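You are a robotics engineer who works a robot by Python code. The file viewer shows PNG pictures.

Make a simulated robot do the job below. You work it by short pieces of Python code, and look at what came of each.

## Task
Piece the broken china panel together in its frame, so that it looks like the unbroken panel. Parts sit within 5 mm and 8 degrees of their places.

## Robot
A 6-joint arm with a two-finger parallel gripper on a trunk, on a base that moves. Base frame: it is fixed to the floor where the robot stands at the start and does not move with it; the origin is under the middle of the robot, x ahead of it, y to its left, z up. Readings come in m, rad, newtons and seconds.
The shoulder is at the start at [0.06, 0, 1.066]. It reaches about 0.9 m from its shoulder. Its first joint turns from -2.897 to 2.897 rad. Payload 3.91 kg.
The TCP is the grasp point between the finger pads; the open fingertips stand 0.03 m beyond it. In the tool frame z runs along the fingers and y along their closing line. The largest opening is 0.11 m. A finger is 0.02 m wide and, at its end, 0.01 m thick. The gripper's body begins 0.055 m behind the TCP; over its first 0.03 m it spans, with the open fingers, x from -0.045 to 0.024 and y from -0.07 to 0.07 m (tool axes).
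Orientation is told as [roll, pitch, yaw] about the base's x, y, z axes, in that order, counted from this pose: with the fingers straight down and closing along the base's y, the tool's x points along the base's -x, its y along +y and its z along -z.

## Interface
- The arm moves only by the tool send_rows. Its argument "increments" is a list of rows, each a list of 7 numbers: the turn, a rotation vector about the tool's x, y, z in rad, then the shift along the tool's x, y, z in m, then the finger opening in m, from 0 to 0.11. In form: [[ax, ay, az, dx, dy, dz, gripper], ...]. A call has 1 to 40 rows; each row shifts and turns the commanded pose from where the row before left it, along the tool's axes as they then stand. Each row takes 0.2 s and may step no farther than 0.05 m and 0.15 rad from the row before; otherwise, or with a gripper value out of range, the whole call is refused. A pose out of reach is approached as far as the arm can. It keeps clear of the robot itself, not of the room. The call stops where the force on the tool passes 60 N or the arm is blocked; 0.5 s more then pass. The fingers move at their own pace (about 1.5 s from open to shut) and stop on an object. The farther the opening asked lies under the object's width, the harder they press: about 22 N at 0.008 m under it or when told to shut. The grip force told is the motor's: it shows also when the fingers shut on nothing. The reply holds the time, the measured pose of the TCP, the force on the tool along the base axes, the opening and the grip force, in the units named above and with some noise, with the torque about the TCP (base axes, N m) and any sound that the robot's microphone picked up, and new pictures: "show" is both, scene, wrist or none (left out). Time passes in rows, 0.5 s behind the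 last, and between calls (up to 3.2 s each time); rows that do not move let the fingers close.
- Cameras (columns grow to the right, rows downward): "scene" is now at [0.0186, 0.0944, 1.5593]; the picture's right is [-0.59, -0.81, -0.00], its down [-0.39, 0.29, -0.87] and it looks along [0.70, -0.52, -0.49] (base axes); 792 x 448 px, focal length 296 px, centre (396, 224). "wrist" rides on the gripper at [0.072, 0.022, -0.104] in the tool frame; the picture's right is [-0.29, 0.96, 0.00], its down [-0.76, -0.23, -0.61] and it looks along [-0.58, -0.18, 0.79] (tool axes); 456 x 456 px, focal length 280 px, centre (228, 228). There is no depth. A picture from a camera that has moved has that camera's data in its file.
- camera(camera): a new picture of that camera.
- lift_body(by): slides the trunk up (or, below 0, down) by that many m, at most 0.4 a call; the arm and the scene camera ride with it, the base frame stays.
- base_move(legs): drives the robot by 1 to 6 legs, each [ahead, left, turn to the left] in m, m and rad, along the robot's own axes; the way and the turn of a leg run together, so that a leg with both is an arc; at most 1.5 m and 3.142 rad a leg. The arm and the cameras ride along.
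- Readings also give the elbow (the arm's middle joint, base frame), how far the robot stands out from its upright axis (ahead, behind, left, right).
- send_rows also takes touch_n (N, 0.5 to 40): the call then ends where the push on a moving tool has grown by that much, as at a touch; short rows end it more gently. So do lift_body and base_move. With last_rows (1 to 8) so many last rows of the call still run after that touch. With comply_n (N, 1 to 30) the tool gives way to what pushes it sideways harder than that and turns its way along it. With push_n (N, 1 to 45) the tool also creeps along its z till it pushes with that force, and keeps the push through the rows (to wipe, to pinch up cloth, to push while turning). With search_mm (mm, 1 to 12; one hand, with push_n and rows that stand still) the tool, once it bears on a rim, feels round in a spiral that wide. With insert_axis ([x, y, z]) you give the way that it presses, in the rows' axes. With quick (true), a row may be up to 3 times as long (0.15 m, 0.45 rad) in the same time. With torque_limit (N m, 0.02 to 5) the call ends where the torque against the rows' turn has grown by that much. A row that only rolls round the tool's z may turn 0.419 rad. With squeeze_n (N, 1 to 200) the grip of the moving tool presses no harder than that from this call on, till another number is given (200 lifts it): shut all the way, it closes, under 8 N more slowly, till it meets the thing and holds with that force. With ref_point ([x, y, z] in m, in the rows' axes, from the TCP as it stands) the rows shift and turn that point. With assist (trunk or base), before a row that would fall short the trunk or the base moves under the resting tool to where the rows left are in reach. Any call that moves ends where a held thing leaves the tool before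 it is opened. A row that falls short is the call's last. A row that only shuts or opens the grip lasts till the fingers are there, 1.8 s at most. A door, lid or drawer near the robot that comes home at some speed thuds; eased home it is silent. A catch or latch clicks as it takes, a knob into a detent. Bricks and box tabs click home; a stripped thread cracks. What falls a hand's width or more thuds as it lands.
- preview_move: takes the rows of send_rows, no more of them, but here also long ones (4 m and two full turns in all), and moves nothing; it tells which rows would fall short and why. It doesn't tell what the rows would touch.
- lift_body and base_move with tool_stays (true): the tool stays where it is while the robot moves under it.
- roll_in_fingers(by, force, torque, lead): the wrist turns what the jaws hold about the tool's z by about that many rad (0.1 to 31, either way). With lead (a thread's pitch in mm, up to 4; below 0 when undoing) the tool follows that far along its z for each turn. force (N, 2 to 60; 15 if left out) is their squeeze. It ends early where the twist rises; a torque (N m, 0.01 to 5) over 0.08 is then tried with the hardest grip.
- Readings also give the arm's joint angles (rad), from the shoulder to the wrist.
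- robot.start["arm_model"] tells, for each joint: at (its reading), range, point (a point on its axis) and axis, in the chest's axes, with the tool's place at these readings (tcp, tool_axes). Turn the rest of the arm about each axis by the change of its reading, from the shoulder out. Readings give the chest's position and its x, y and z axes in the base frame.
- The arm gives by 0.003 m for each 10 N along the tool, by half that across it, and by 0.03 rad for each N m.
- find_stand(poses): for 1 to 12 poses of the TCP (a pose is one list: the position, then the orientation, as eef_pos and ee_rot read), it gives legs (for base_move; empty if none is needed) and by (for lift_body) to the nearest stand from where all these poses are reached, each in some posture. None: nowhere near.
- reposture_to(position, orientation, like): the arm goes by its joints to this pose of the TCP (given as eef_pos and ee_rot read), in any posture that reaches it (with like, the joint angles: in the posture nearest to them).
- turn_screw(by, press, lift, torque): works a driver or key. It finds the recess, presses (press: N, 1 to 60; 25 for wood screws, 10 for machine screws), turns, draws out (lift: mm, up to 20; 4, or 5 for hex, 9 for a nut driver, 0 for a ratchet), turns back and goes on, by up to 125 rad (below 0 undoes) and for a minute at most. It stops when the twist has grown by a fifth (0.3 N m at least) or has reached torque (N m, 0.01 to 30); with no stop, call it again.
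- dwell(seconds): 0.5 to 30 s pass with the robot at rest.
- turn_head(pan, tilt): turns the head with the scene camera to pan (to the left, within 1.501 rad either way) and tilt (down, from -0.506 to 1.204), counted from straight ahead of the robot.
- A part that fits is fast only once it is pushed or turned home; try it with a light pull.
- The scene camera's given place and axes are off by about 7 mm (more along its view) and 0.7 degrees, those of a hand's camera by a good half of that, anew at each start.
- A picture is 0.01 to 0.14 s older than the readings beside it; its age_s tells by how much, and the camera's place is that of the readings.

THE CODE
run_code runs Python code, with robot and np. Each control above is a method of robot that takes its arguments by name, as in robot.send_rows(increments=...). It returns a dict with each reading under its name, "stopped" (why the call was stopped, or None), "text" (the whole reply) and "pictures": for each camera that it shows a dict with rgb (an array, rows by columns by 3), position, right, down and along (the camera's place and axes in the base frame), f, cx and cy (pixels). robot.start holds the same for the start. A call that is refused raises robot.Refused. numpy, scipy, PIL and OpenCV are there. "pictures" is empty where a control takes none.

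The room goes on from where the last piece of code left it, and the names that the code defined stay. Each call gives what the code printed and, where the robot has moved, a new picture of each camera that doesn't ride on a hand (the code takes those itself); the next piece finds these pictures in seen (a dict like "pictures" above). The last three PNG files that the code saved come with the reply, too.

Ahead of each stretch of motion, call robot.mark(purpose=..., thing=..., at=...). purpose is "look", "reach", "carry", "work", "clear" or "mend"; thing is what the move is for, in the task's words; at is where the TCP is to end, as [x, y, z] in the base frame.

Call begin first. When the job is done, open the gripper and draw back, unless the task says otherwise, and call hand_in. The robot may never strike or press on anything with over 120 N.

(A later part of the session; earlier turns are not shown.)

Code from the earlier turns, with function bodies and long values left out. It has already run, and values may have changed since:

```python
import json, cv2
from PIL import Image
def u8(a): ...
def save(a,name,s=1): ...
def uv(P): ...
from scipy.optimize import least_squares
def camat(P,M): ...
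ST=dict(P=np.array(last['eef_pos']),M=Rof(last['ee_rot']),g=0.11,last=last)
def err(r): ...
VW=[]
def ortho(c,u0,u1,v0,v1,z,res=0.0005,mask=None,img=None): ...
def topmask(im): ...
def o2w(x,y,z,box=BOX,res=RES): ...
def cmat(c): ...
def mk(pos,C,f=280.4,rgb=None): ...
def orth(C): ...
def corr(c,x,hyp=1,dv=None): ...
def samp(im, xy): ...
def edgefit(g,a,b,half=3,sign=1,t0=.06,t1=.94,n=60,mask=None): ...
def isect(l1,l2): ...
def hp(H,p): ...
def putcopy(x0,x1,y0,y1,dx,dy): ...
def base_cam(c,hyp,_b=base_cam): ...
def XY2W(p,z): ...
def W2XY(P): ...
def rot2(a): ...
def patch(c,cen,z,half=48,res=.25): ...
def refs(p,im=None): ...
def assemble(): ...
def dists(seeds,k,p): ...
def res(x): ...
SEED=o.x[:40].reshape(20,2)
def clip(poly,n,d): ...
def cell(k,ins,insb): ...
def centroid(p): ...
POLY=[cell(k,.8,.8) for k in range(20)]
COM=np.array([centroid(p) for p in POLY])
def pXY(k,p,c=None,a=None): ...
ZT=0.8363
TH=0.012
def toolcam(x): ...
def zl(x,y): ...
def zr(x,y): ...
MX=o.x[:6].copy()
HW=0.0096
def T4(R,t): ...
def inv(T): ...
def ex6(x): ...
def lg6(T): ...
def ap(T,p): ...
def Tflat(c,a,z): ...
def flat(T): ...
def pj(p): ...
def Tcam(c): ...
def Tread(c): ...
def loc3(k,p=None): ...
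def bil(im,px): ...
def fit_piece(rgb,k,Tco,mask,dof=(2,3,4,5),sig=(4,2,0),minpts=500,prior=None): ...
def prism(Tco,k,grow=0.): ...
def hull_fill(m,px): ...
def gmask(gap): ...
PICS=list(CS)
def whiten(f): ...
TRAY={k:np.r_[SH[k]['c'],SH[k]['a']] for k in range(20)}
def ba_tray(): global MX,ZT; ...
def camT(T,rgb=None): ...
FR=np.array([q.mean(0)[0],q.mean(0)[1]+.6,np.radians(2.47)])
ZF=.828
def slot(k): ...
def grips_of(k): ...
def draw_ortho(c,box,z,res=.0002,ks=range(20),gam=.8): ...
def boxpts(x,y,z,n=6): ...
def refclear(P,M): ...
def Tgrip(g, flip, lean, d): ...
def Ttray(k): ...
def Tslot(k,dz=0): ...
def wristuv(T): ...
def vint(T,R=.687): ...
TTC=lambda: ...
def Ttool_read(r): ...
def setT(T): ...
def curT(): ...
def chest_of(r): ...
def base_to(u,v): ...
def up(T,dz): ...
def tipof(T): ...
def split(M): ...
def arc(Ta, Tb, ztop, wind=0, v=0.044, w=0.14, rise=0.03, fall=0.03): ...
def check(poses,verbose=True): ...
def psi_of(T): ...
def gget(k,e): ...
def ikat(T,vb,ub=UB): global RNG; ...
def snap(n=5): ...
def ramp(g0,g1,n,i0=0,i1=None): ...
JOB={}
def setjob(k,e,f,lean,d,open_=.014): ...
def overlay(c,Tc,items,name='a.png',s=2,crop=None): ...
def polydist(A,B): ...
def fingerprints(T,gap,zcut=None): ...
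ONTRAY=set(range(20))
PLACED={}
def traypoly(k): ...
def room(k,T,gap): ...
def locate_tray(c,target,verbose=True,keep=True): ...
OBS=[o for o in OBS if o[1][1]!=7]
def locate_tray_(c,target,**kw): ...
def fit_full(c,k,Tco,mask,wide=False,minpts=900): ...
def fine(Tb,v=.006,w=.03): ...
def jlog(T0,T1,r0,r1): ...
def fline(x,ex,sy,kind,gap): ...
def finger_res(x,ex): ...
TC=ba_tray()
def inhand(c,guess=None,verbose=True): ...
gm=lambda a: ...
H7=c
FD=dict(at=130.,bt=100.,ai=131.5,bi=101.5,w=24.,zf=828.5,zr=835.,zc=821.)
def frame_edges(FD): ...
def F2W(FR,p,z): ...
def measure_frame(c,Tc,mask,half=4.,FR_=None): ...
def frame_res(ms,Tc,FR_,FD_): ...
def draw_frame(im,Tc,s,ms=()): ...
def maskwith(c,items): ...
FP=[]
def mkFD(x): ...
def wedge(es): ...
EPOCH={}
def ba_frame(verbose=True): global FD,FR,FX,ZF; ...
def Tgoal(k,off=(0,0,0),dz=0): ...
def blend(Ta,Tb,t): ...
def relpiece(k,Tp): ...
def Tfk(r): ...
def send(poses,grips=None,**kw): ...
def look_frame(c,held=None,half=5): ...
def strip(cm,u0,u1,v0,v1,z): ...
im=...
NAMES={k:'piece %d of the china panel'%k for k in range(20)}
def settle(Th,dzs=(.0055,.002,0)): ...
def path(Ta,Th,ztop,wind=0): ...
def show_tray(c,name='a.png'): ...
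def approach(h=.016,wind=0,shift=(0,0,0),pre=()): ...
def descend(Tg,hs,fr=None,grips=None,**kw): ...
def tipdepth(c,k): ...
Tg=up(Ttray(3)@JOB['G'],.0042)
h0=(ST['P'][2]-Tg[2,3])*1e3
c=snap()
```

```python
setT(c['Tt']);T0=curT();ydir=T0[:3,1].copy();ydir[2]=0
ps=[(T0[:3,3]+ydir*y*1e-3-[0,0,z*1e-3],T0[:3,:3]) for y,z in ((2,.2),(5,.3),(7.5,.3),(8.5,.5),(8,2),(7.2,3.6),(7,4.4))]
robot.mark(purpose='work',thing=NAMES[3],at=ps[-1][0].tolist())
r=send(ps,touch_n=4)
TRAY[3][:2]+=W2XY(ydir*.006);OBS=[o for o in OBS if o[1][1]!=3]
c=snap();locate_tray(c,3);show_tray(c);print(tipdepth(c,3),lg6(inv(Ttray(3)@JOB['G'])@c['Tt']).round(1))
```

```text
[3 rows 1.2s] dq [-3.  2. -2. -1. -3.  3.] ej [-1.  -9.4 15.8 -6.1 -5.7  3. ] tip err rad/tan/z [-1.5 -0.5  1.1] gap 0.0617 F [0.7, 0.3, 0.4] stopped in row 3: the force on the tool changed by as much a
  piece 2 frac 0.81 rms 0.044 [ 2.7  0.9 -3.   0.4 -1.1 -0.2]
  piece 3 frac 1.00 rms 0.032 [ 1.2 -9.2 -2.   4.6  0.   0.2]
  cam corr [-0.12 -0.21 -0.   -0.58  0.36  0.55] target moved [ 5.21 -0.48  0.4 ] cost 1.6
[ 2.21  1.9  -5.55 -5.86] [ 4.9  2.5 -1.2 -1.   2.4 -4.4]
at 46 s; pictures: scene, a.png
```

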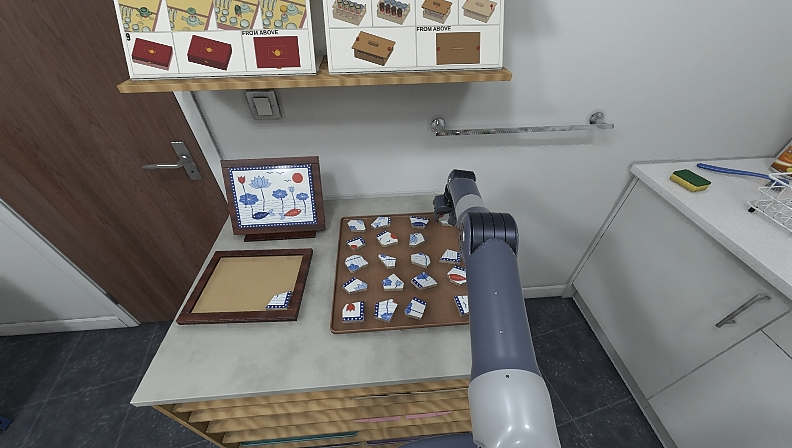

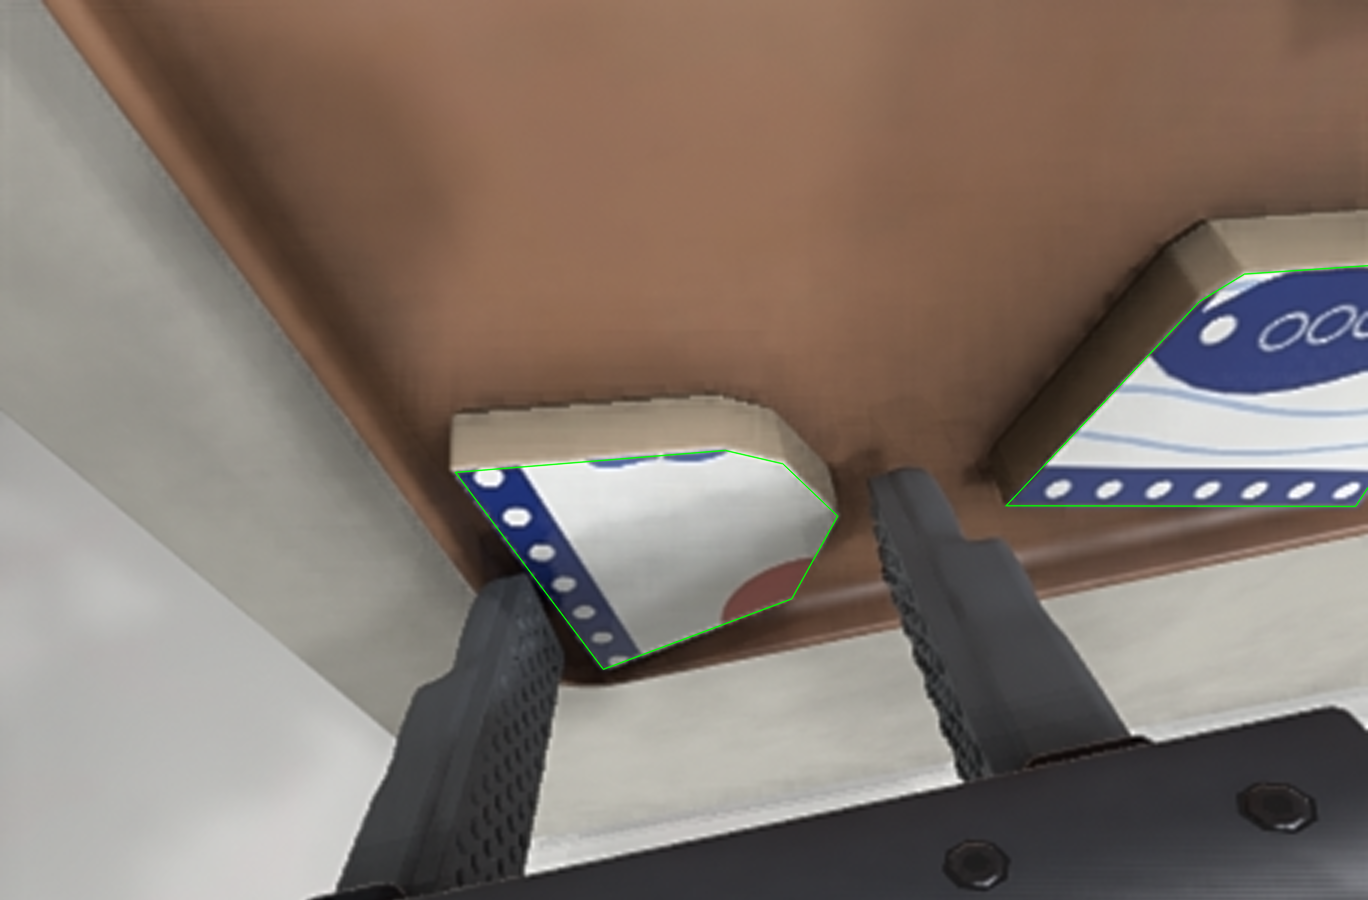

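```python
setT(c['Tt']);T0=curT();ydir=T0[:3,1].copy();ydir[2]=0
ps=[(T0[:3,3]+ydir*y*1e-3-[0,0,z*1e-3],T0[:3,:3]) for y,z in ((1,0),(2.3,0),(3.8,.1),(5.3,.2),(6.3,.3),(6,1.6),(5.2,3.4),(4.8,4.4))]
robot.mark(purpose='work',thing=NAMES[3],at=ps[-1][0].tolist())
r=send(ps,touch_n=12)
if not r['stopped']: TRAY[3][:2]+=W2XY(ydir*.005)
OBS=[o for o in OBS if o[1][1]!=3]
c=snap();locate_tray(c,3);show_tray(c);print(tipdepth(c,3),lg6(inv(Ttray(3)@JOB['G'])@c['Tt']).round(1))
```

```text
[8 rows 1.9s] dq [-6. 11. -5.  4. -7.  4.] ej [ 0.9 -8.8 19.4  2.4 -9.2  1.2] tip err rad/tan/z [-2.  -0.4 -0.3] gap 0.0618 F [0.6, -0.6, 0.4] None
  piece 2 frac 0.86 rms 0.044 [ 6.7  1.2 -3.6  0.1 -1.3 -0.8]
  piece 3 frac 0.97 rms 0.031 [  4.4 -12.3  -4.3  -0.6  -0.4  -0. ]
  cam corr [-0.07 -0.22 -0.04 -0.64  0.11  0.61] target moved [ 0.02 -0.31  0.37] cost 1.7
[ 7.23  7.37 -0.57 -0.43] [-1.6  0.4  2.   1.7  2.6  0.1]
at 48 s; pictures: scene, a.png
```

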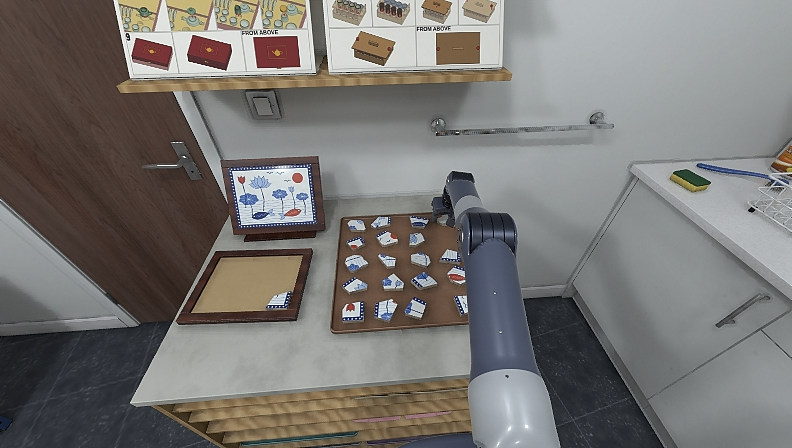

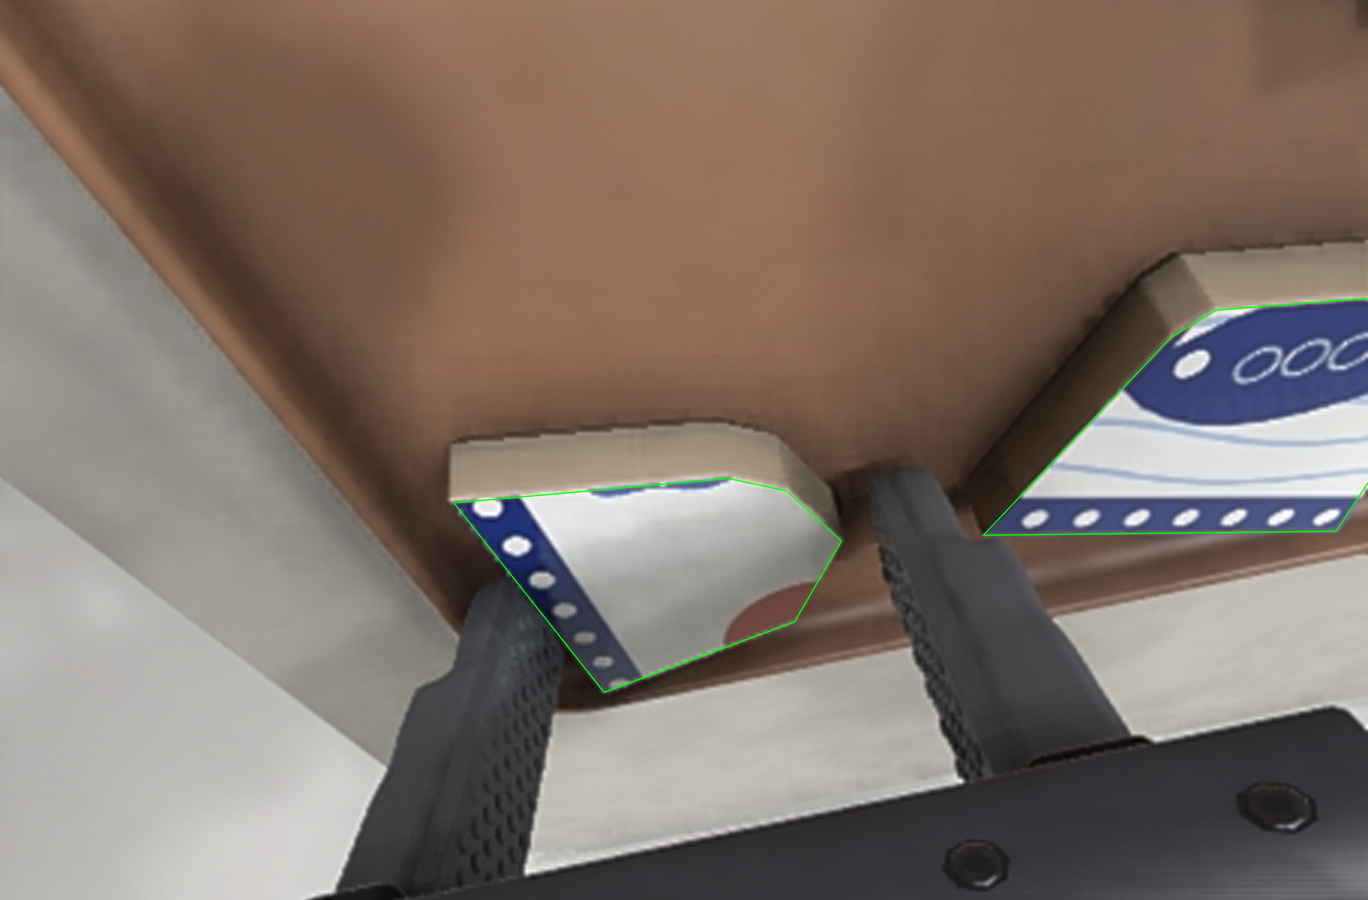

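```python
def placedT(k): s=PLACED[k];return Tflat(s[:2],s[2],ZF+TH)
def locate_frame(c,held=None,loose=(),verbose=True,keep=False):
    T0=Tread(c)@ex6(MX);items=[]
    if held is not None:
        f,Gm=inhand(c,verbose=verbose);c['held']=(held,f['T']);c['fh']=f;items=[c['held']]
    m0=maskwith(c,items);obs=[]
    for k in PLACED:
        Tco=inv(T0)@placedT(k)
        if Tco[2,3]<.05: continue
        f=fit_full(c,k,Tco,m0,minpts=700 if k in loose else 1300)
        if f is not None and f['rms']<.085: obs.append(f)
        elif f is not None: print('  poor fit',k,round(f['rms'],3))
    m1=maskwith(c,items+[(k,inv(T0)@placedT(k)) for k in PLACED]);Ls=[whiten(f) for f in obs];Tc=T0;x0=np.zeros(6+3*len(obs))
    for half in (5,2.5):
        ms=measure_frame(c,Tc,m1,half=half)
        es=frame_res(ms,Tc,FR,FD);ms=[dict(m,px=m['px'][np.abs(e-np.median(e))<.9]) for m,e in zip(ms,es)];ms=[m for m in ms if len(m['px'])>=4]
        def res(x):
            Tc=T0@ex6(x[:6]);e=[x[:6]/[.9,.9,.9,.9,.9,.7],wedge(frame_res(ms,Tc,FR,FD))]
            for j,(f,L) in enumerate(zip(obs,Ls)):
                k=f['k'];s=x[6+3*j:9+3*j];z=s/([6,6,100] if k in loose else [.25,.25,6]);n2=z@z+1e-9
                e.append(z*np.sqrt(6*np.log1p(n2/6)/n2));e.append(L@lg6(inv(f['T'])@inv(Tc)@Tflat(PLACED[k][:2]+s[:2],PLACED[k][2]+s[2]*1e-3,ZF+TH)))
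            return np.concatenate(e)
        o=least_squares(res,x0);x0=o.x;Tc=T0@ex6(o.x[:6])
    c['Tc']=Tc;c['Tt']=Tc@inv(TTC());c['ms']=ms;c['obs']=obs
    for j,f in enumerate(obs):
        k=f['k'];s=o.x[6+3*j:9+3*j];big=k in loose or np.hypot(*s[:2])>.6
        PLACED[k]=PLACED[k]+s*[1,1,1e-3]*(1 if big else .6)
        if verbose: print('  placed',k,'frac %.2f rms %.3f'%(f['frac'],f['rms']),'off',relpiece(k,placedT(k))[:3].round(2),'change',s.round(1),'free fit tilt/z',lg6(inv(placedT(k))@Tc@f['T'])[[0,1,5]].round(1))
    if verbose: print('  cam corr',o.x[:6].round(2),'edges',[(m['side'],m['kind'],len(m['px']),round(float(e.mean()),1)) for m,e in zip(ms,frame_res(ms,Tc,FR,FD))],'cost %.1f'%o.cost)
    if held is not None:
        print('  HELD x,y,deg,h: by picture',relpiece(held,Tc@c['held'][1]).round(2),'by grip',relpiece(held,c['Tt']@inv(JOB['Gm'])).round(2))
    return Tc
def show_frame(c,name='a.png'):
    it=[(k,placedT(k),(0,255,0)) for k in PLACED]+([(c['held'][0],c['Tc']@c['held'][1],(255,0,255))] if 'held' in c else [])
    im=overlay(c,c['Tc'],it,None,s=3);draw_frame(im,c['Tc'],3,c['ms']);Image.fromarray(im[:900]).save(name)
def after_grip():
    k=JOB['k'];c=snap();OBS[:]=[o for o in OBS if o[1][1]!=k];locate_tray(c,k,keep=False);ST['c']=c
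    JOB['Gm']=inv(Ttray(k))@c['Tt'];JOB['T0']=c['ft']['T'];setT(c['Tt'])
    print('tips',tipdepth(c,k),'vs plan',lg6(inv(JOB['G'])@JOB['Gm']).round(1),'width %.1f gap %.1f force %.1f'%(JOB['g']['w'],c['r']['finger_gap']*1e3,c['r']['grip_force']))
    return c['r']['grip_force']>6 and abs(c['r']['finger_gap']*1e3-JOB['g']['w'])<3.5
def carry(h=.017,wind=0,off=(0,0,0),lifted=False):
    k=JOB['k'];ONTRAY.discard(k);Th=Tgoal(k,off,h)@JOB['Gm']
    ps=path(curT(),Th,ZF+TH+.034,wind)
    if not check(ps): print('NOT SENT');return
    robot.mark(purpose='carry',thing=NAMES[k],at=(Tgoal(k)@JOB['Gm'])[:3,3].tolist())
    r=send(ps);c=snap();locate_frame(c,k);show_frame(c,'b.png');ST['c']=c
robot.mark(purpose='reach',thing=NAMES[3],at=c['Tt'][:3,3].tolist())
setT(c['Tt']);T0=curT();r=send([(T0[:3,3]-ydir*.001,T0[:3,:3]),(T0[:3,3]-ydir*.001,T0[:3,:3])],[.04,.04],squeeze_n=12)
if after_grip():
    show_tray(ST['c']);carry(h=.013)
```

```text
[2 rows 1.0s] dq [  1.  10. -22.  -2.  10.  -3.] ej [-0.5 -4.9  7.7 -0.2  0.5  2.8] tip err rad/tan/z [-1.4  0.4  0.6] gap 0.0551 F [0.3, 0.0, 0.1] None
  piece 2 frac 0.84 rms 0.044 [ 4.5  2.6 -4.6  0.9 -0.3 -0.5]
  piece 3 frac 0.96 rms 0.030 [  8.1 -16.6  -4.9  -1.4  -1.5   0.4]
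  cam corr [-0.02 -0.23 -0.1  -0.76 -0.23  0.29] target moved [-1.04 -0.21  2.52] cost 1.9
tips [ 7.33  7.38 -0.44 -0.38] vs plan [-1.4  2.7 -0.8  1.3  0.3  0.4] width 55.0 gap 55.1 force 10.8
rows 20 ikerr 0.0000 j4min 0.33 j6 0.74..1.00 j7 -0.24..0.95 refclear 0.138 wristz 1.09
  [20 rows 5.1s] dq [-870. -181.  323. -462.  -13. 1194.] ej [  2.5  -9.   13.9   5.7 -10.4  -6.2] tip err rad/tan/z [-1.  -0.3  1.4] gap 0.0552 F [0.0, -0.7, -0.4] None
  in hand: frac 0.94 rms 0.039 piece vs plan (tool axes) [ 2.7 -3.8 -1.  -0.3  0.8  0.8] sd [21.6 16.3 12.1  0.8  2.3  1.7]
  cam corr [ 0.58 -0.32  0.36  0.78  0.25  0.84] edges [(0, 'liner', 49, 0.5), (0, 'otop', 72, -0.6), (1, 'liner', 22, -0.1), (1, 'otop', 52, 0.1)] cost 18.5
  HELD x,y,deg,h: by picture [-0.52  0.99 -0.44 12.89] by grip [-0.51  0.74 -0.42 12.99]
at 54 s; pictures: scene, a.png, b.png
```

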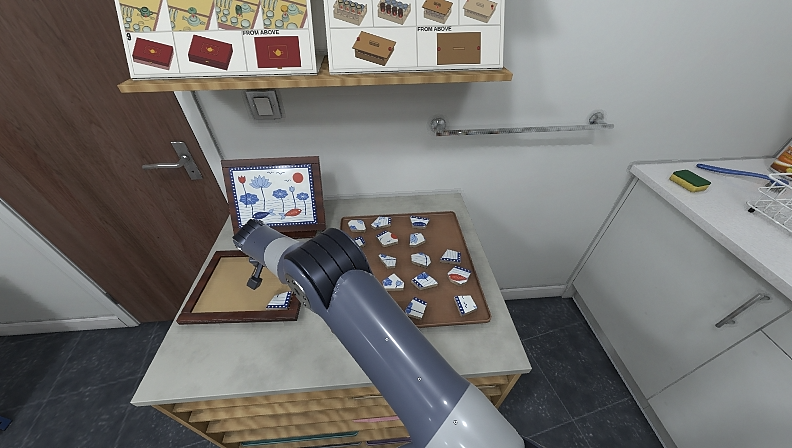

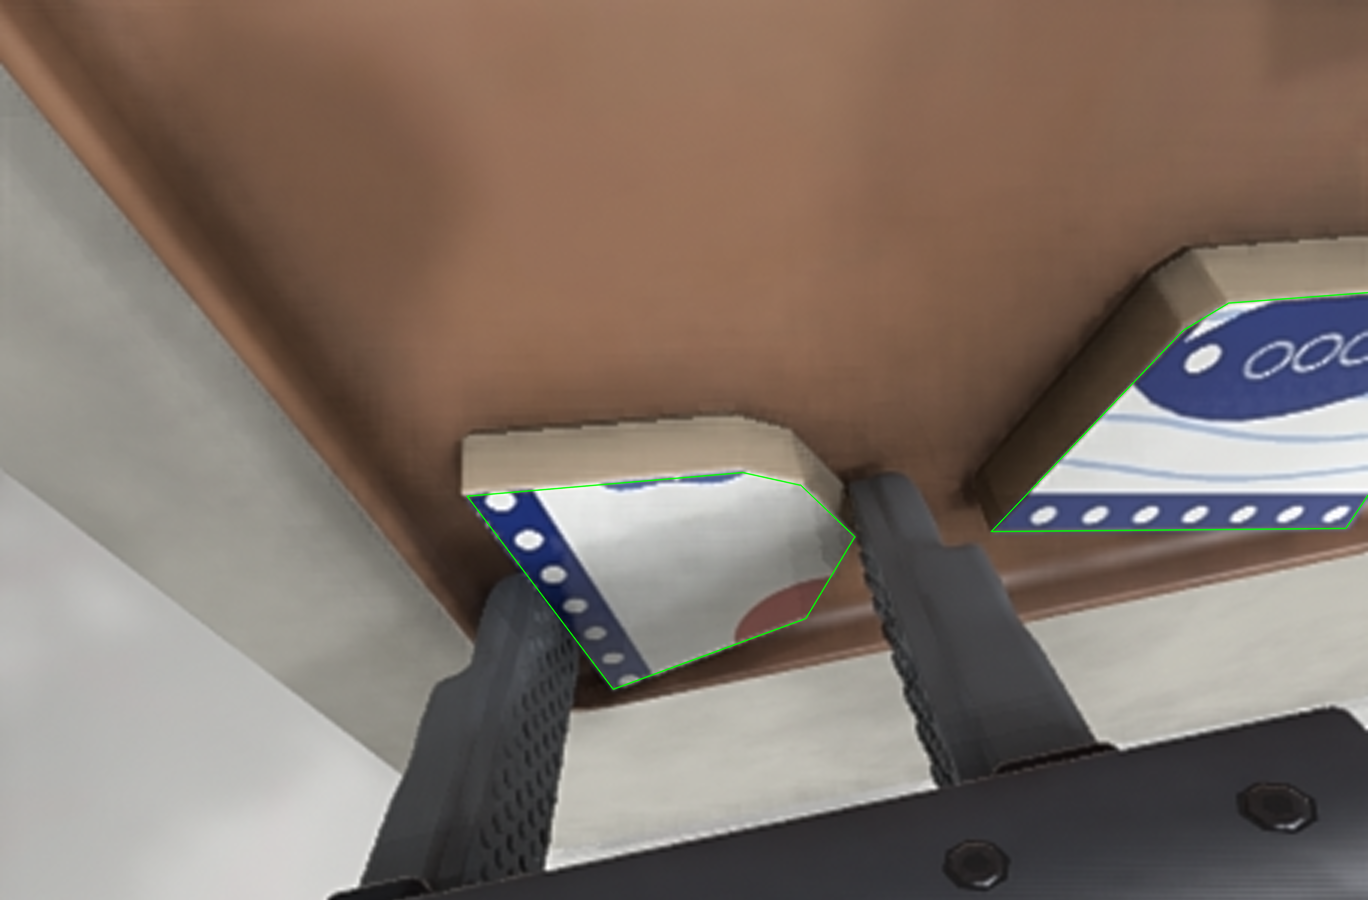

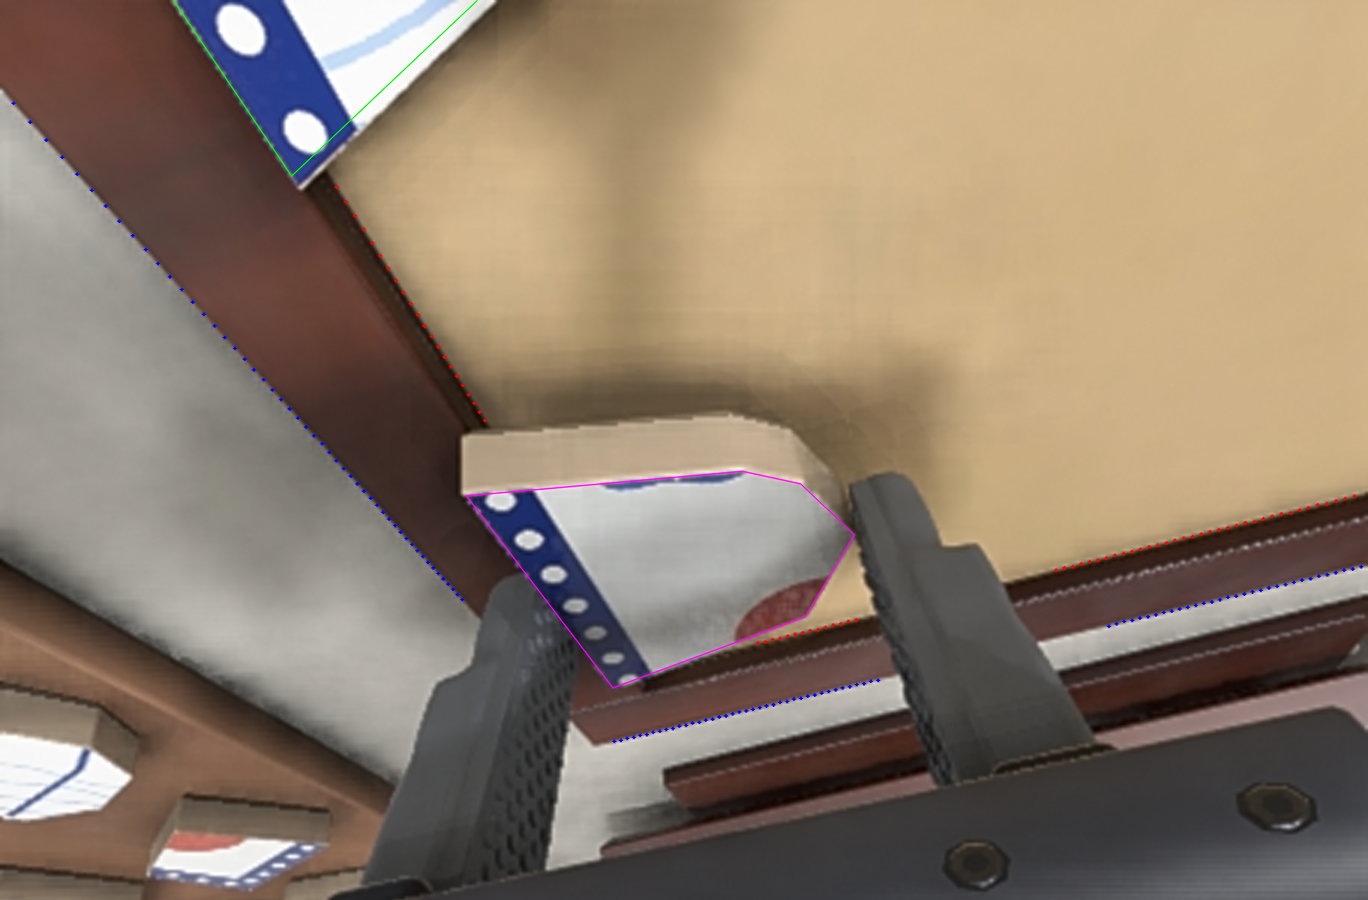

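```python
c=ST['c'];f7=fit_piece(c['rgb'],7,inv(c['Tc'])@placedT(7),maskwith(c,[c['held']]),dof=(3,4),sig=(4,2,0),minpts=150)
print(f7['frac'],f7['rms'],lg6(inv(inv(c['Tc'])@placedT(7))@f7['T']),np.sqrt(np.diag(f7['cov'])))
FP.append(dict(c=c,ms=c['ms'],obs=[(('p',7,0),f7)]));FXS=np.array([.4,.4,.6,2,2,2.]);ba_frame(2);PLACED[7]=EPOCH[('p',7,0)].copy()
locate_frame(c,3);show_frame(c)
```

```text
0.0912863070539419 0.042528575991462376 [ 0.      0.      0.      0.0153 -0.9596  0.    ] [197.915  238.6449  76.9011   3.5328   2.9763  11.6512]
FR [-264.94 -777.27] 2.498 dims [130.19 130.8   23.64 831.48 837.46 820.93] sd [0.25 0.26 0.56 0.19 0.16 0.14 0.4  0.41 0.7 ] cost 42.8
[[-0.23  0.22 -0.27  0.8  -0.31 -0.3 ]
 [ 0.75 -0.39  0.97  0.25 -1.04 -0.46]
 [ 0.43  0.1   0.2   0.7  -0.69  0.51]
 [ 0.06  0.43 -0.61  0.59 -0.68  0.26]
 [ 0.34  0.39 -0.33  0.62 -0.84  0.11]
 [-0.03  0.01  0.19  0.58  0.01  0.06]]
[(0, 'liner', -0.02), (0, 'otop', -0.06), (1, 'liner', 0.17), (1, 'otop', 0.04), (3, 'liner', 0.06), (3, 'otop', -0.01), (2, 'otop', -0.06), (2, 'inner', 0.19), (0, 'inner', -0.04)]
[(1, 'liner', -0.05), (1, 'otop', 0.02), (2, 'inner', -0.1), (2, 'obot', 0.01)]
[(1, 'liner', -0.08), (1, 'otop', 0.05), (2, 'inner', -0.04), (2, 'obot', 0.04)]
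[(1, 'liner', -0.07), (1, 'otop', 0.05), (2, 'inner', 0.05), (2, 'obot', -0.06)]
[(1, 'liner', -0.03), (1, 'otop', -0.0), (2, 'inner', -0.0), (2, 'obot', 0.0)]
[(0, 'liner', 0.14), (0, 'otop', -0.13), (1, 'liner', -0.02), (1, 'otop', 0.01)]
  in hand: frac 0.94 rms 0.039 piece vs plan (tool axes) [ 2.7 -3.8 -1.  -0.3  0.8  0.8] sd [21.6 16.3 12.1  0.8  2.3  1.7]
  cam corr [ 0.02 -0.02  0.08  0.59  0.05  0.27] edges [(0, 'liner', 49, 0.1), (0, 'otop', 72, -0.1), (1, 'liner', 23, -0.0), (1, 'otop', 52, 0.0)] cost 2.2
  HELD x,y,deg,h: by picture [-0.51  1.24 -0.47 13.57] by grip [-0.5   0.99 -0.45 13.67]
at 54 s; pictures: a.png
```

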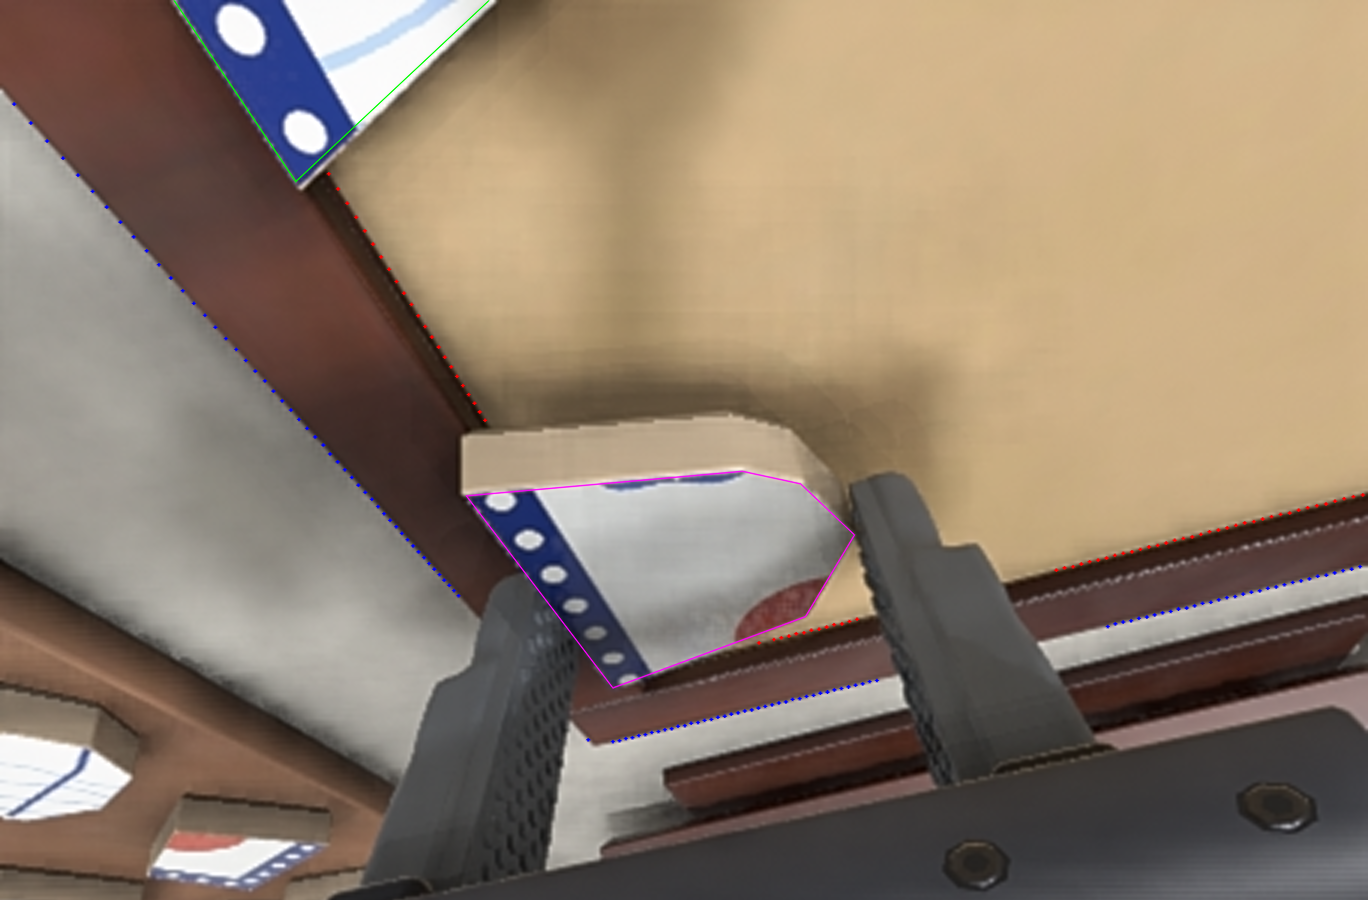

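```python
def panelpoly(k,off=None):
    o=(relpiece(k,placedT(k))[:3] if k in PLACED else np.zeros(3)) if off is None else np.asarray(off)
    return (POLY[k]-COM[k])@rot2(np.radians(o[2])).T+COM[k]+o[:2]
ADJ={}
for k in range(20):
    P=POLY[k];L=[]
    for i in range(len(P)):
        a,b=P[i],P[(i+1)%len(P)];t=(b-a)/np.linalg.norm(b-a);n=np.array([t[1],-t[0]]);q=(a+b)/2+n*1.7
        j=-1 if (q.min()<0 or q[0]>260 or q[1]>200) else int(np.linalg.norm(SEED-q,axis=1).argmin());L.append((j,a,b,n))
    ADJ[k]=L
def mv(k,p,o): return (p-COM[k])@rot2(np.radians(o[2])).T+COM[k]+o[:2]
def offs(): return {k:relpiece(k,placedT(k))[:3] for k in PLACED}
def gaps(k,o,O=None):
    O=offs() if O is None else O;out=[]
    for j,a,b,n in ADJ[k]:
        for p in (a,b):
            g=(1.8 if j<0 else 1.6)-(mv(k,p,o)-p)@n+((mv(j,p,O[j])-p)@n if j in O else 0);out.append((j,g,j<0 or j in O))
    return out
def fit_target(k):
    O=offs()
    o=least_squares(lambda o:np.r_[[np.exp(-(g-1.6)/1.2)*(1 if hard else .8) for j,g,hard in gaps(k,o,O)],o*[.5,.5,.5]]-np.r_[[(1 if hard else .8) for j,g,hard in gaps(k,np.zeros(3),O)],0,0,0],np.zeros(3)).x
    return o
def mingap(k,o):
    d={}
    for j,g,hard in gaps(k,o):
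        if hard: d[j]=round(float(min(g,d.get(j,9))),1)
    return d
def hmin(k,Gm,off,gap):
    # lowest height of the piece's bottom at which the fingers clear rim and neighbours
    T=Tgoal(k,off)@Gm;h=0
    for sy in (1,-1):
        pts=np.array([(x,sy*y,z) for x,z in [(x,.03) for x in np.linspace(-.0105,.0105,9)]+[(sx*.0105,z) for sx in (1,-1) for z in (.025,.02)] for y in np.linspace(JOB['g']['w']*5e-4,gap/2+.0115,7)])
        P=ap(T,pts);xy=(W2XY(P)-FR[:2])@rot2(FR[2])+[130,100];z=(P[:,2]-ZF)*1e3;top=np.where((xy.min(1)<0)|(xy[:,0]>260)|(xy[:,1]>200),6.,0.)
        for j in PLACED:
            Q=np.float32(panelpoly(j))
            for i,p in enumerate(xy):
                if cv2.pointPolygonTest(Q,(float(p[0]),float(p[1])),True)>-1.2: top[i]=12
        h=max(h,(top-z).max())
    return h
def held_now(c):
    # piece in the hand: turn about its own vertical and sideways place from the picture, level and depth from the grip
    k=JOB['k'];A=c['Tt']@inv(JOB['Gm']);d=lg6(inv(JOB['T0'])@c['held'][1]);return A,d
def insert(off=None,margin=.8):
    k=JOB['k'];c=ST['c'];off=fit_target(k) if off is None else np.array(off,float);JOB['off']=off
    A,d=held_now(c);print('slip since the grip',d.round(1))
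    Gm=JOB['Gm'];hm=hmin(k,Gm,off,c['r']['finger_gap']+.007);hend=hm+margin if hm>0 else -.3
    setT(c['Tt']);Tg=Tgoal(k,off)@Gm;h0=(ST['P'][2]-Tg[2,3])*1e3
    top=12 if any(j in PLACED for j,*_ in ADJ[k]) else 6;hs=[max(h0-1.5,min(h0,top+3)),max(h0-3.5,min(h0,top+2)),max(min(h0-4,top+1.5),min(h0,top+1))]
    h=hs[-1]
    for st in (1.5,1.5,2,2.5,2.5,2.5,2.5,2.5):
        if h-hend<=2.4: break
        h=max(h-st,hend+1.6);hs.append(h)
    hs+=[hend+.7,hend+.15,hend]
    print('target',off.round(2),mingap(k,off),'hmin %.1f'%hm,np.round(hs,1))
    robot.mark(purpose='carry',thing=NAMES[k],at=up(Tg,hend*1e-3)[:3,3].tolist())
    r=descend(Tg,hs,[.4,.85],touch_n=3.5);c=snap();locate_frame(c,k);show_frame(c);ST['c']=c
    o=relpiece(k,c['Tt']@inv(Gm));JOB['hend']=max(hend,0);print('now',o.round(2),'gaps',mingap(k,o[:3]),'slip',held_now(c)[1].round(1));return r,o
insert();
```

```text
slip since the grip [-13.4  19.3   6.9  -0.4   1.4  -0.7]
target [ 0.08  0.01 -0.01] {-1: 1.7} hmin 1.8 [12.2 10.2  7.5  6.   4.5  3.3  2.7  2.6]
  [8 rows 2.1s] dq [ -2.  32. -26. -11.   7.  17.] ej [ 0.8 -3.9  3.3  2.7  1.8 -6. ] tip err rad/tan/z [-0.8 -0.2  1.3] gap 0.0552 F [-0.2, -0.4, -0.4] None
  in hand: frac 0.94 rms 0.041 piece vs plan (tool axes) [-0.9 -1.   0.5 -0.5  1.4  0.3] sd [22.8 16.6 12.7  0.8  2.4  1.8]
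  cam corr [ 0.17  0.05  0.08  0.99 -0.47  0.32] edges [(0, 'liner', 57, 0.1), (0, 'otop', 67, -0.2), (1, 'liner', 23, -0.0), (1, 'otop', 51, 0.0)] cost 3.3
  HELD x,y,deg,h: by picture [-0.22 -0.79 -0.03  1.64] by grip [-0.42 -0.47  0.07  2.19]
now [-0.42 -0.47  0.07  2.19] gaps {-1: 2.2} slip [-9.8 16.4  5.4 -0.2  0.9 -0.3]
at 56 s; pictures: scene, a.png
```

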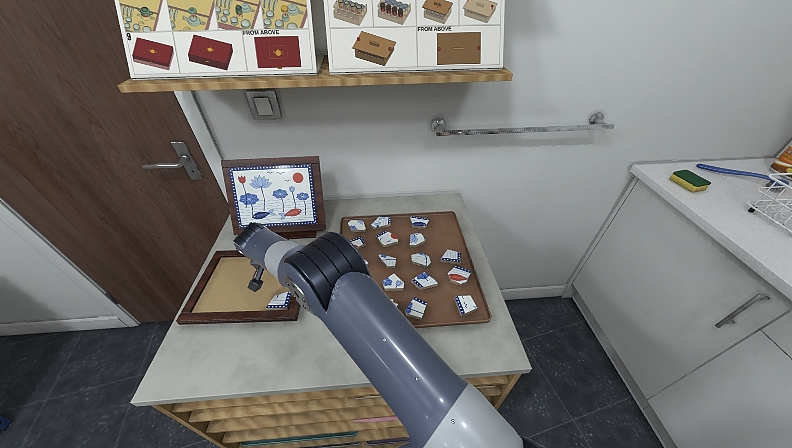

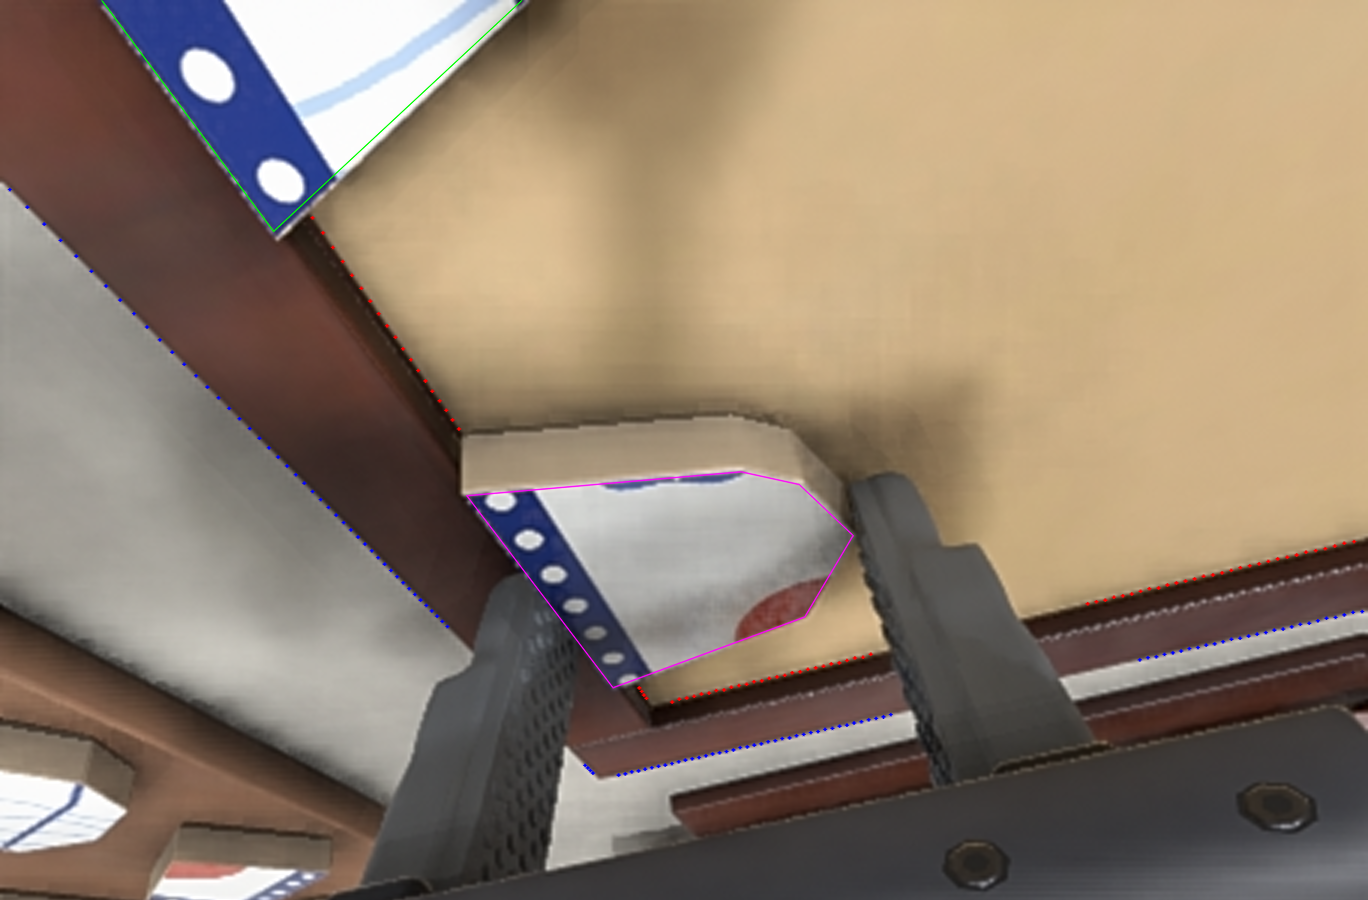

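```python
def held_now(c):
    k=JOB['k'];T=inv(TTC())@inv(JOB['Gm']);m=gmask(c['r']['finger_gap']-.002)
    if 'T3' not in JOB or JOB['T3'][0]!=k: JOB['T3']=(k,fit_piece(JOB.get('cg',c)['rgb'],k,T,m,dof=(2,3,4),sig=(2,0))['T'])
    f=fit_piece(c['rgb'],k,T,m,dof=(2,3,4),sig=(2,0))
    return c['Tt']@inv(JOB['Gm']),lg6(inv(JOB['T3'][1])@f['T'])[2:5]
def release(rise=.017):
    k=JOB['k'];c=ST['c'];setT(c['Tt']);T0=curT();o=relpiece(k,c['Tt']@inv(JOB['Gm']));s=flat(c['Tt']@inv(JOB['Gm']))
    robot.mark(purpose='clear',thing=NAMES[k],at=up(T0,rise)[:3,3].tolist())
    ps=[(T0[:3,3],T0[:3,:3])]+[(up(T0,rise*t)[:3,3],T0[:3,:3]) for t in (.15,.6,1)]
    r=send(ps,[round(c['r']['finger_gap']+.007,4)]*4)
    PLACED[k]=np.r_[s[0],s[1]];c=snap();locate_frame(c,None,loose=(k,));show_frame(c);ST['c']=c;setT(c['Tt'])
    print('PLACED',k,relpiece(k,placedT(k))[:3].round(2),'gaps',mingap(k,relpiece(k,placedT(k))[:3]))
def addFP(c):
    ob=[]
    for f in c['obs']:
        key=('p',f['k'],len(FP));EPOCH[key]=PLACED[f['k']].copy();ob.append((key,f))
    FP.append(dict(c=c,ms=c['ms'],obs=ob))
C3=ST['c'];release()
```

```text
[4 rows 1.4s] dq [ -1. -23.  -3.   4.  23.  -5.] ej [ 0.8 -4.3  1.8  3.2  5.4 -6.7] tip err rad/tan/z [-1.1 -0.2  1.9] gap 0.062 F [-0.2, 0.4, -0.5] None
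  placed 3 frac 1.00 rms 0.036 off [ 0.11 -0.7  -0.08] change [ 0.5 -0.2 -2.7] free fit tilt/z [ 9.8 -9.8  0.3]
  cam corr [-0.09  0.2   0.06  1.3   0.03  0.7 ] edges [(0, 'liner', 62, 0.1), (0, 'otop', 73, -0.1), (1, 'liner', 25, 0.0), (1, 'otop', 57, -0.0)] cost 3.8
PLACED 3 [ 0.11 -0.7  -0.08] gaps {-1: 1.6}
at 57 s; pictures: scene, a.png
```

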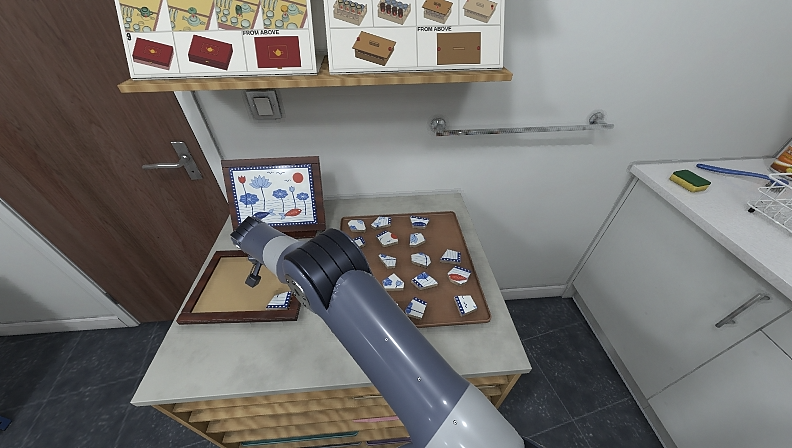

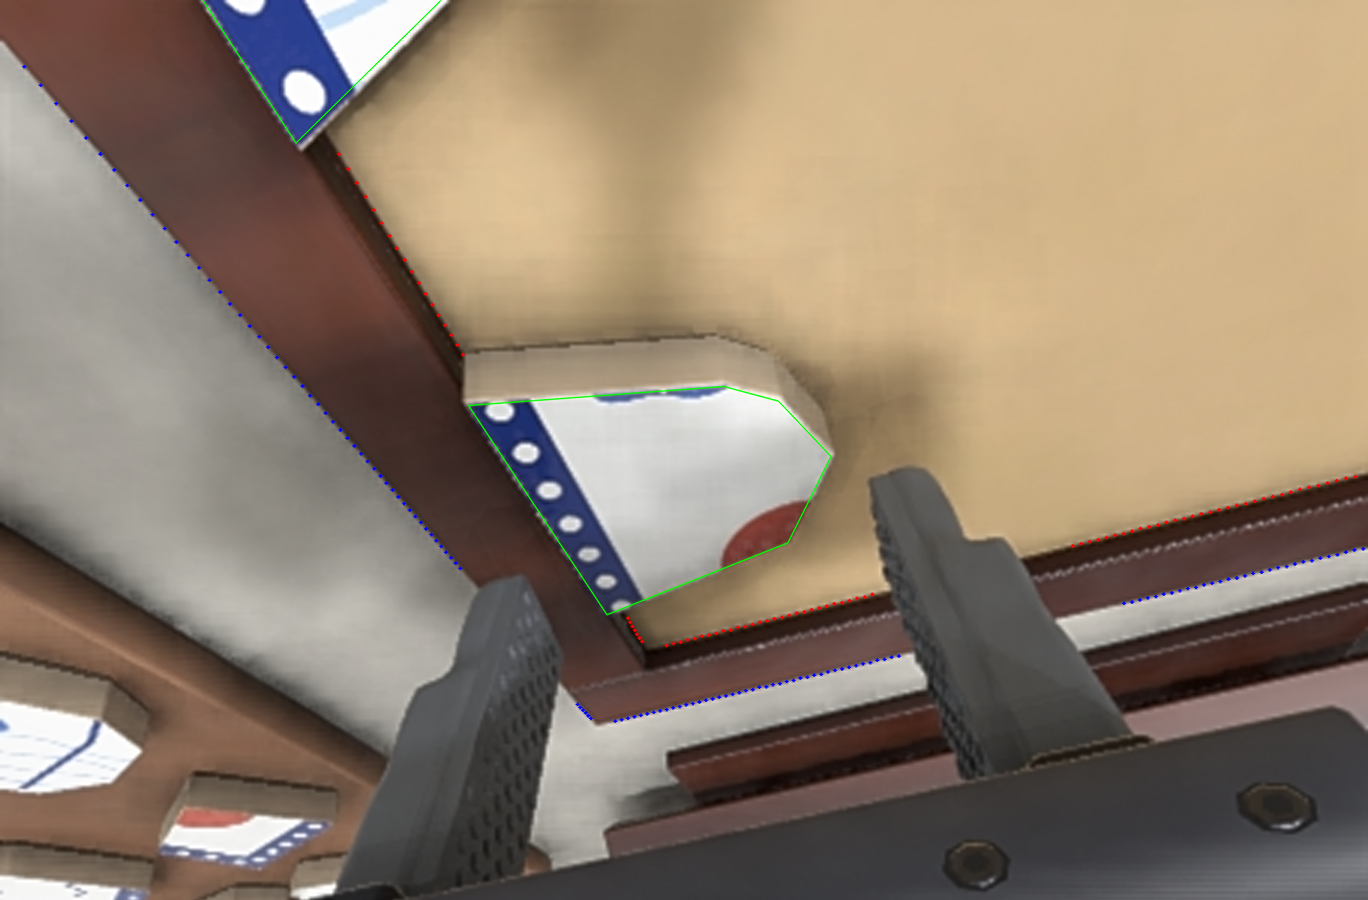

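```python
def outline_off(c,k,Tco,mask):
    P=loc3(k);out=[];cp=inv(Tco)[:3,3]
    for i in range(len(P)):
        a,b=P[i],P[(i+1)%len(P)];L=np.linalg.norm(b-a)
        if L<.018: continue
        t=(b-a)/L;n=np.array([t[1],-t[0],0]);tan=(cp-a)@n/-cp[2]
        if abs(tan)<.08: continue
        s=np.arange(-2,2.01,.05);pts=np.linspace(a,b,31)[4:-4,None]+s[None,:,None]*n*1e-3+(np.array([0,0,TH]) if tan>0 else 0)
        px=pj(ap(Tco,pts));ok=(px.min((1,2))>1)&(px.max((1,2))<454);pi=np.clip(px,0,455).astype(int);ok&=mask[pi[...,1],pi[...,0]].max(1)==0
        if ok.sum()<8: continue
        pr=samp(c['rgb'],px[ok]).reshape(ok.sum(),len(s),3).mean(0);g=np.linalg.norm(np.gradient(pr,axis=0),axis=1)
        out.append((ADJ[k][i][0],'bot' if tan>0 else 'top',round(float(tan),2),round(float(s[g.argmax()]),2)))
    return out
for i in range(5,len(PICS)):
    c_=PICS[i]
    for o in OBS:
        if o[0]==i: print(i,o[1][1],outline_off(c_,o[1][1],o[2]['T'],gmask(c_['r']['finger_gap'])))
c=ST['c'];print(outline_off(c,3,c['obs'][0]['T'],gmask(.062)));print(outline_off(FP[4]['c'],7,FP[4]['obs'][0][1]['T'],gmask(.061)),gget(7,2)['w'])
save(cv2.resize(u8(c['rgb'][0:60,50:160]),None,fx=12,fy=12,interpolation=cv2.INTER_CUBIC),'a.png')
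```

```text
5 6 [(0, 'top', -0.73, 0.4), (8, 'bot', 0.09, -0.5), (18, 'bot', 0.55, 0.0), (16, 'bot', 0.26, 0.3)]
5 11 [(-1, 'top', -0.3, -0.25), (2, 'top', -0.23, 0.55)]
6 6 [(0, 'top', -0.59, 0.45), (18, 'bot', 0.32, 0.3), (12, 'top', -0.48, 0.25)]
6 7 [(-1, 'top', -0.49, 0.45), (-1, 'bot', 0.45, 0.15), (17, 'top', -0.64, 0.65)]
7 6 [(0, 'top', -0.67, 0.45), (18, 'bot', 0.39, 0.3), (12, 'top', -0.58, 0.2)]
7 7 [(-1, 'top', -0.53, 0.55), (-1, 'bot', 0.53, 0.0), (15, 'top', -0.11, 0.25), (17, 'top', -0.75, 0.8)]
8 6 [(0, 'top', -0.71, 0.45), (18, 'bot', 0.41, 0.2), (12, 'top', -0.6, 0.15)]
8 7 [(-1, 'top', -0.57, 0.3), (-1, 'bot', 0.55, 0.1), (15, 'top', -0.1, 0.4), (17, 'top', -0.78, 0.95)]
9 2 [(-1, 'top', -0.91, -2.0), (11, 'bot', 0.96, 0.7), (8, 'bot', 0.61, -0.15)]
10 2 [(-1, 'top', -1.1, -2.0), (11, 'bot', 1.1, 0.9), (8, 'bot', 0.74, -0.1)]
11 2 [(-1, 'top', -1.12, -2.0), (11, 'bot', 1.1, 0.8), (8, 'bot', 0.76, -0.1)]
12 2 [(-1, 'top', -1.23, -2.0), (11, 'bot', 1.12, 0.8), (8, 'bot', 0.83, -0.25)]
[(-1, 'top', -0.44, 0.65), (17, 'bot', 0.87, 0.4), (13, 'bot', 0.37, 0.8), (5, 'top', -0.56, 0.45), (4, 'top', -1.25, 0.15)]
[(-1, 'top', -0.49, 0.5), (-1, 'bot', 0.45, 0.2), (17, 'top', -0.64, 0.5)] 53.84410067513772
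at 57 s; pictures: a.png
```

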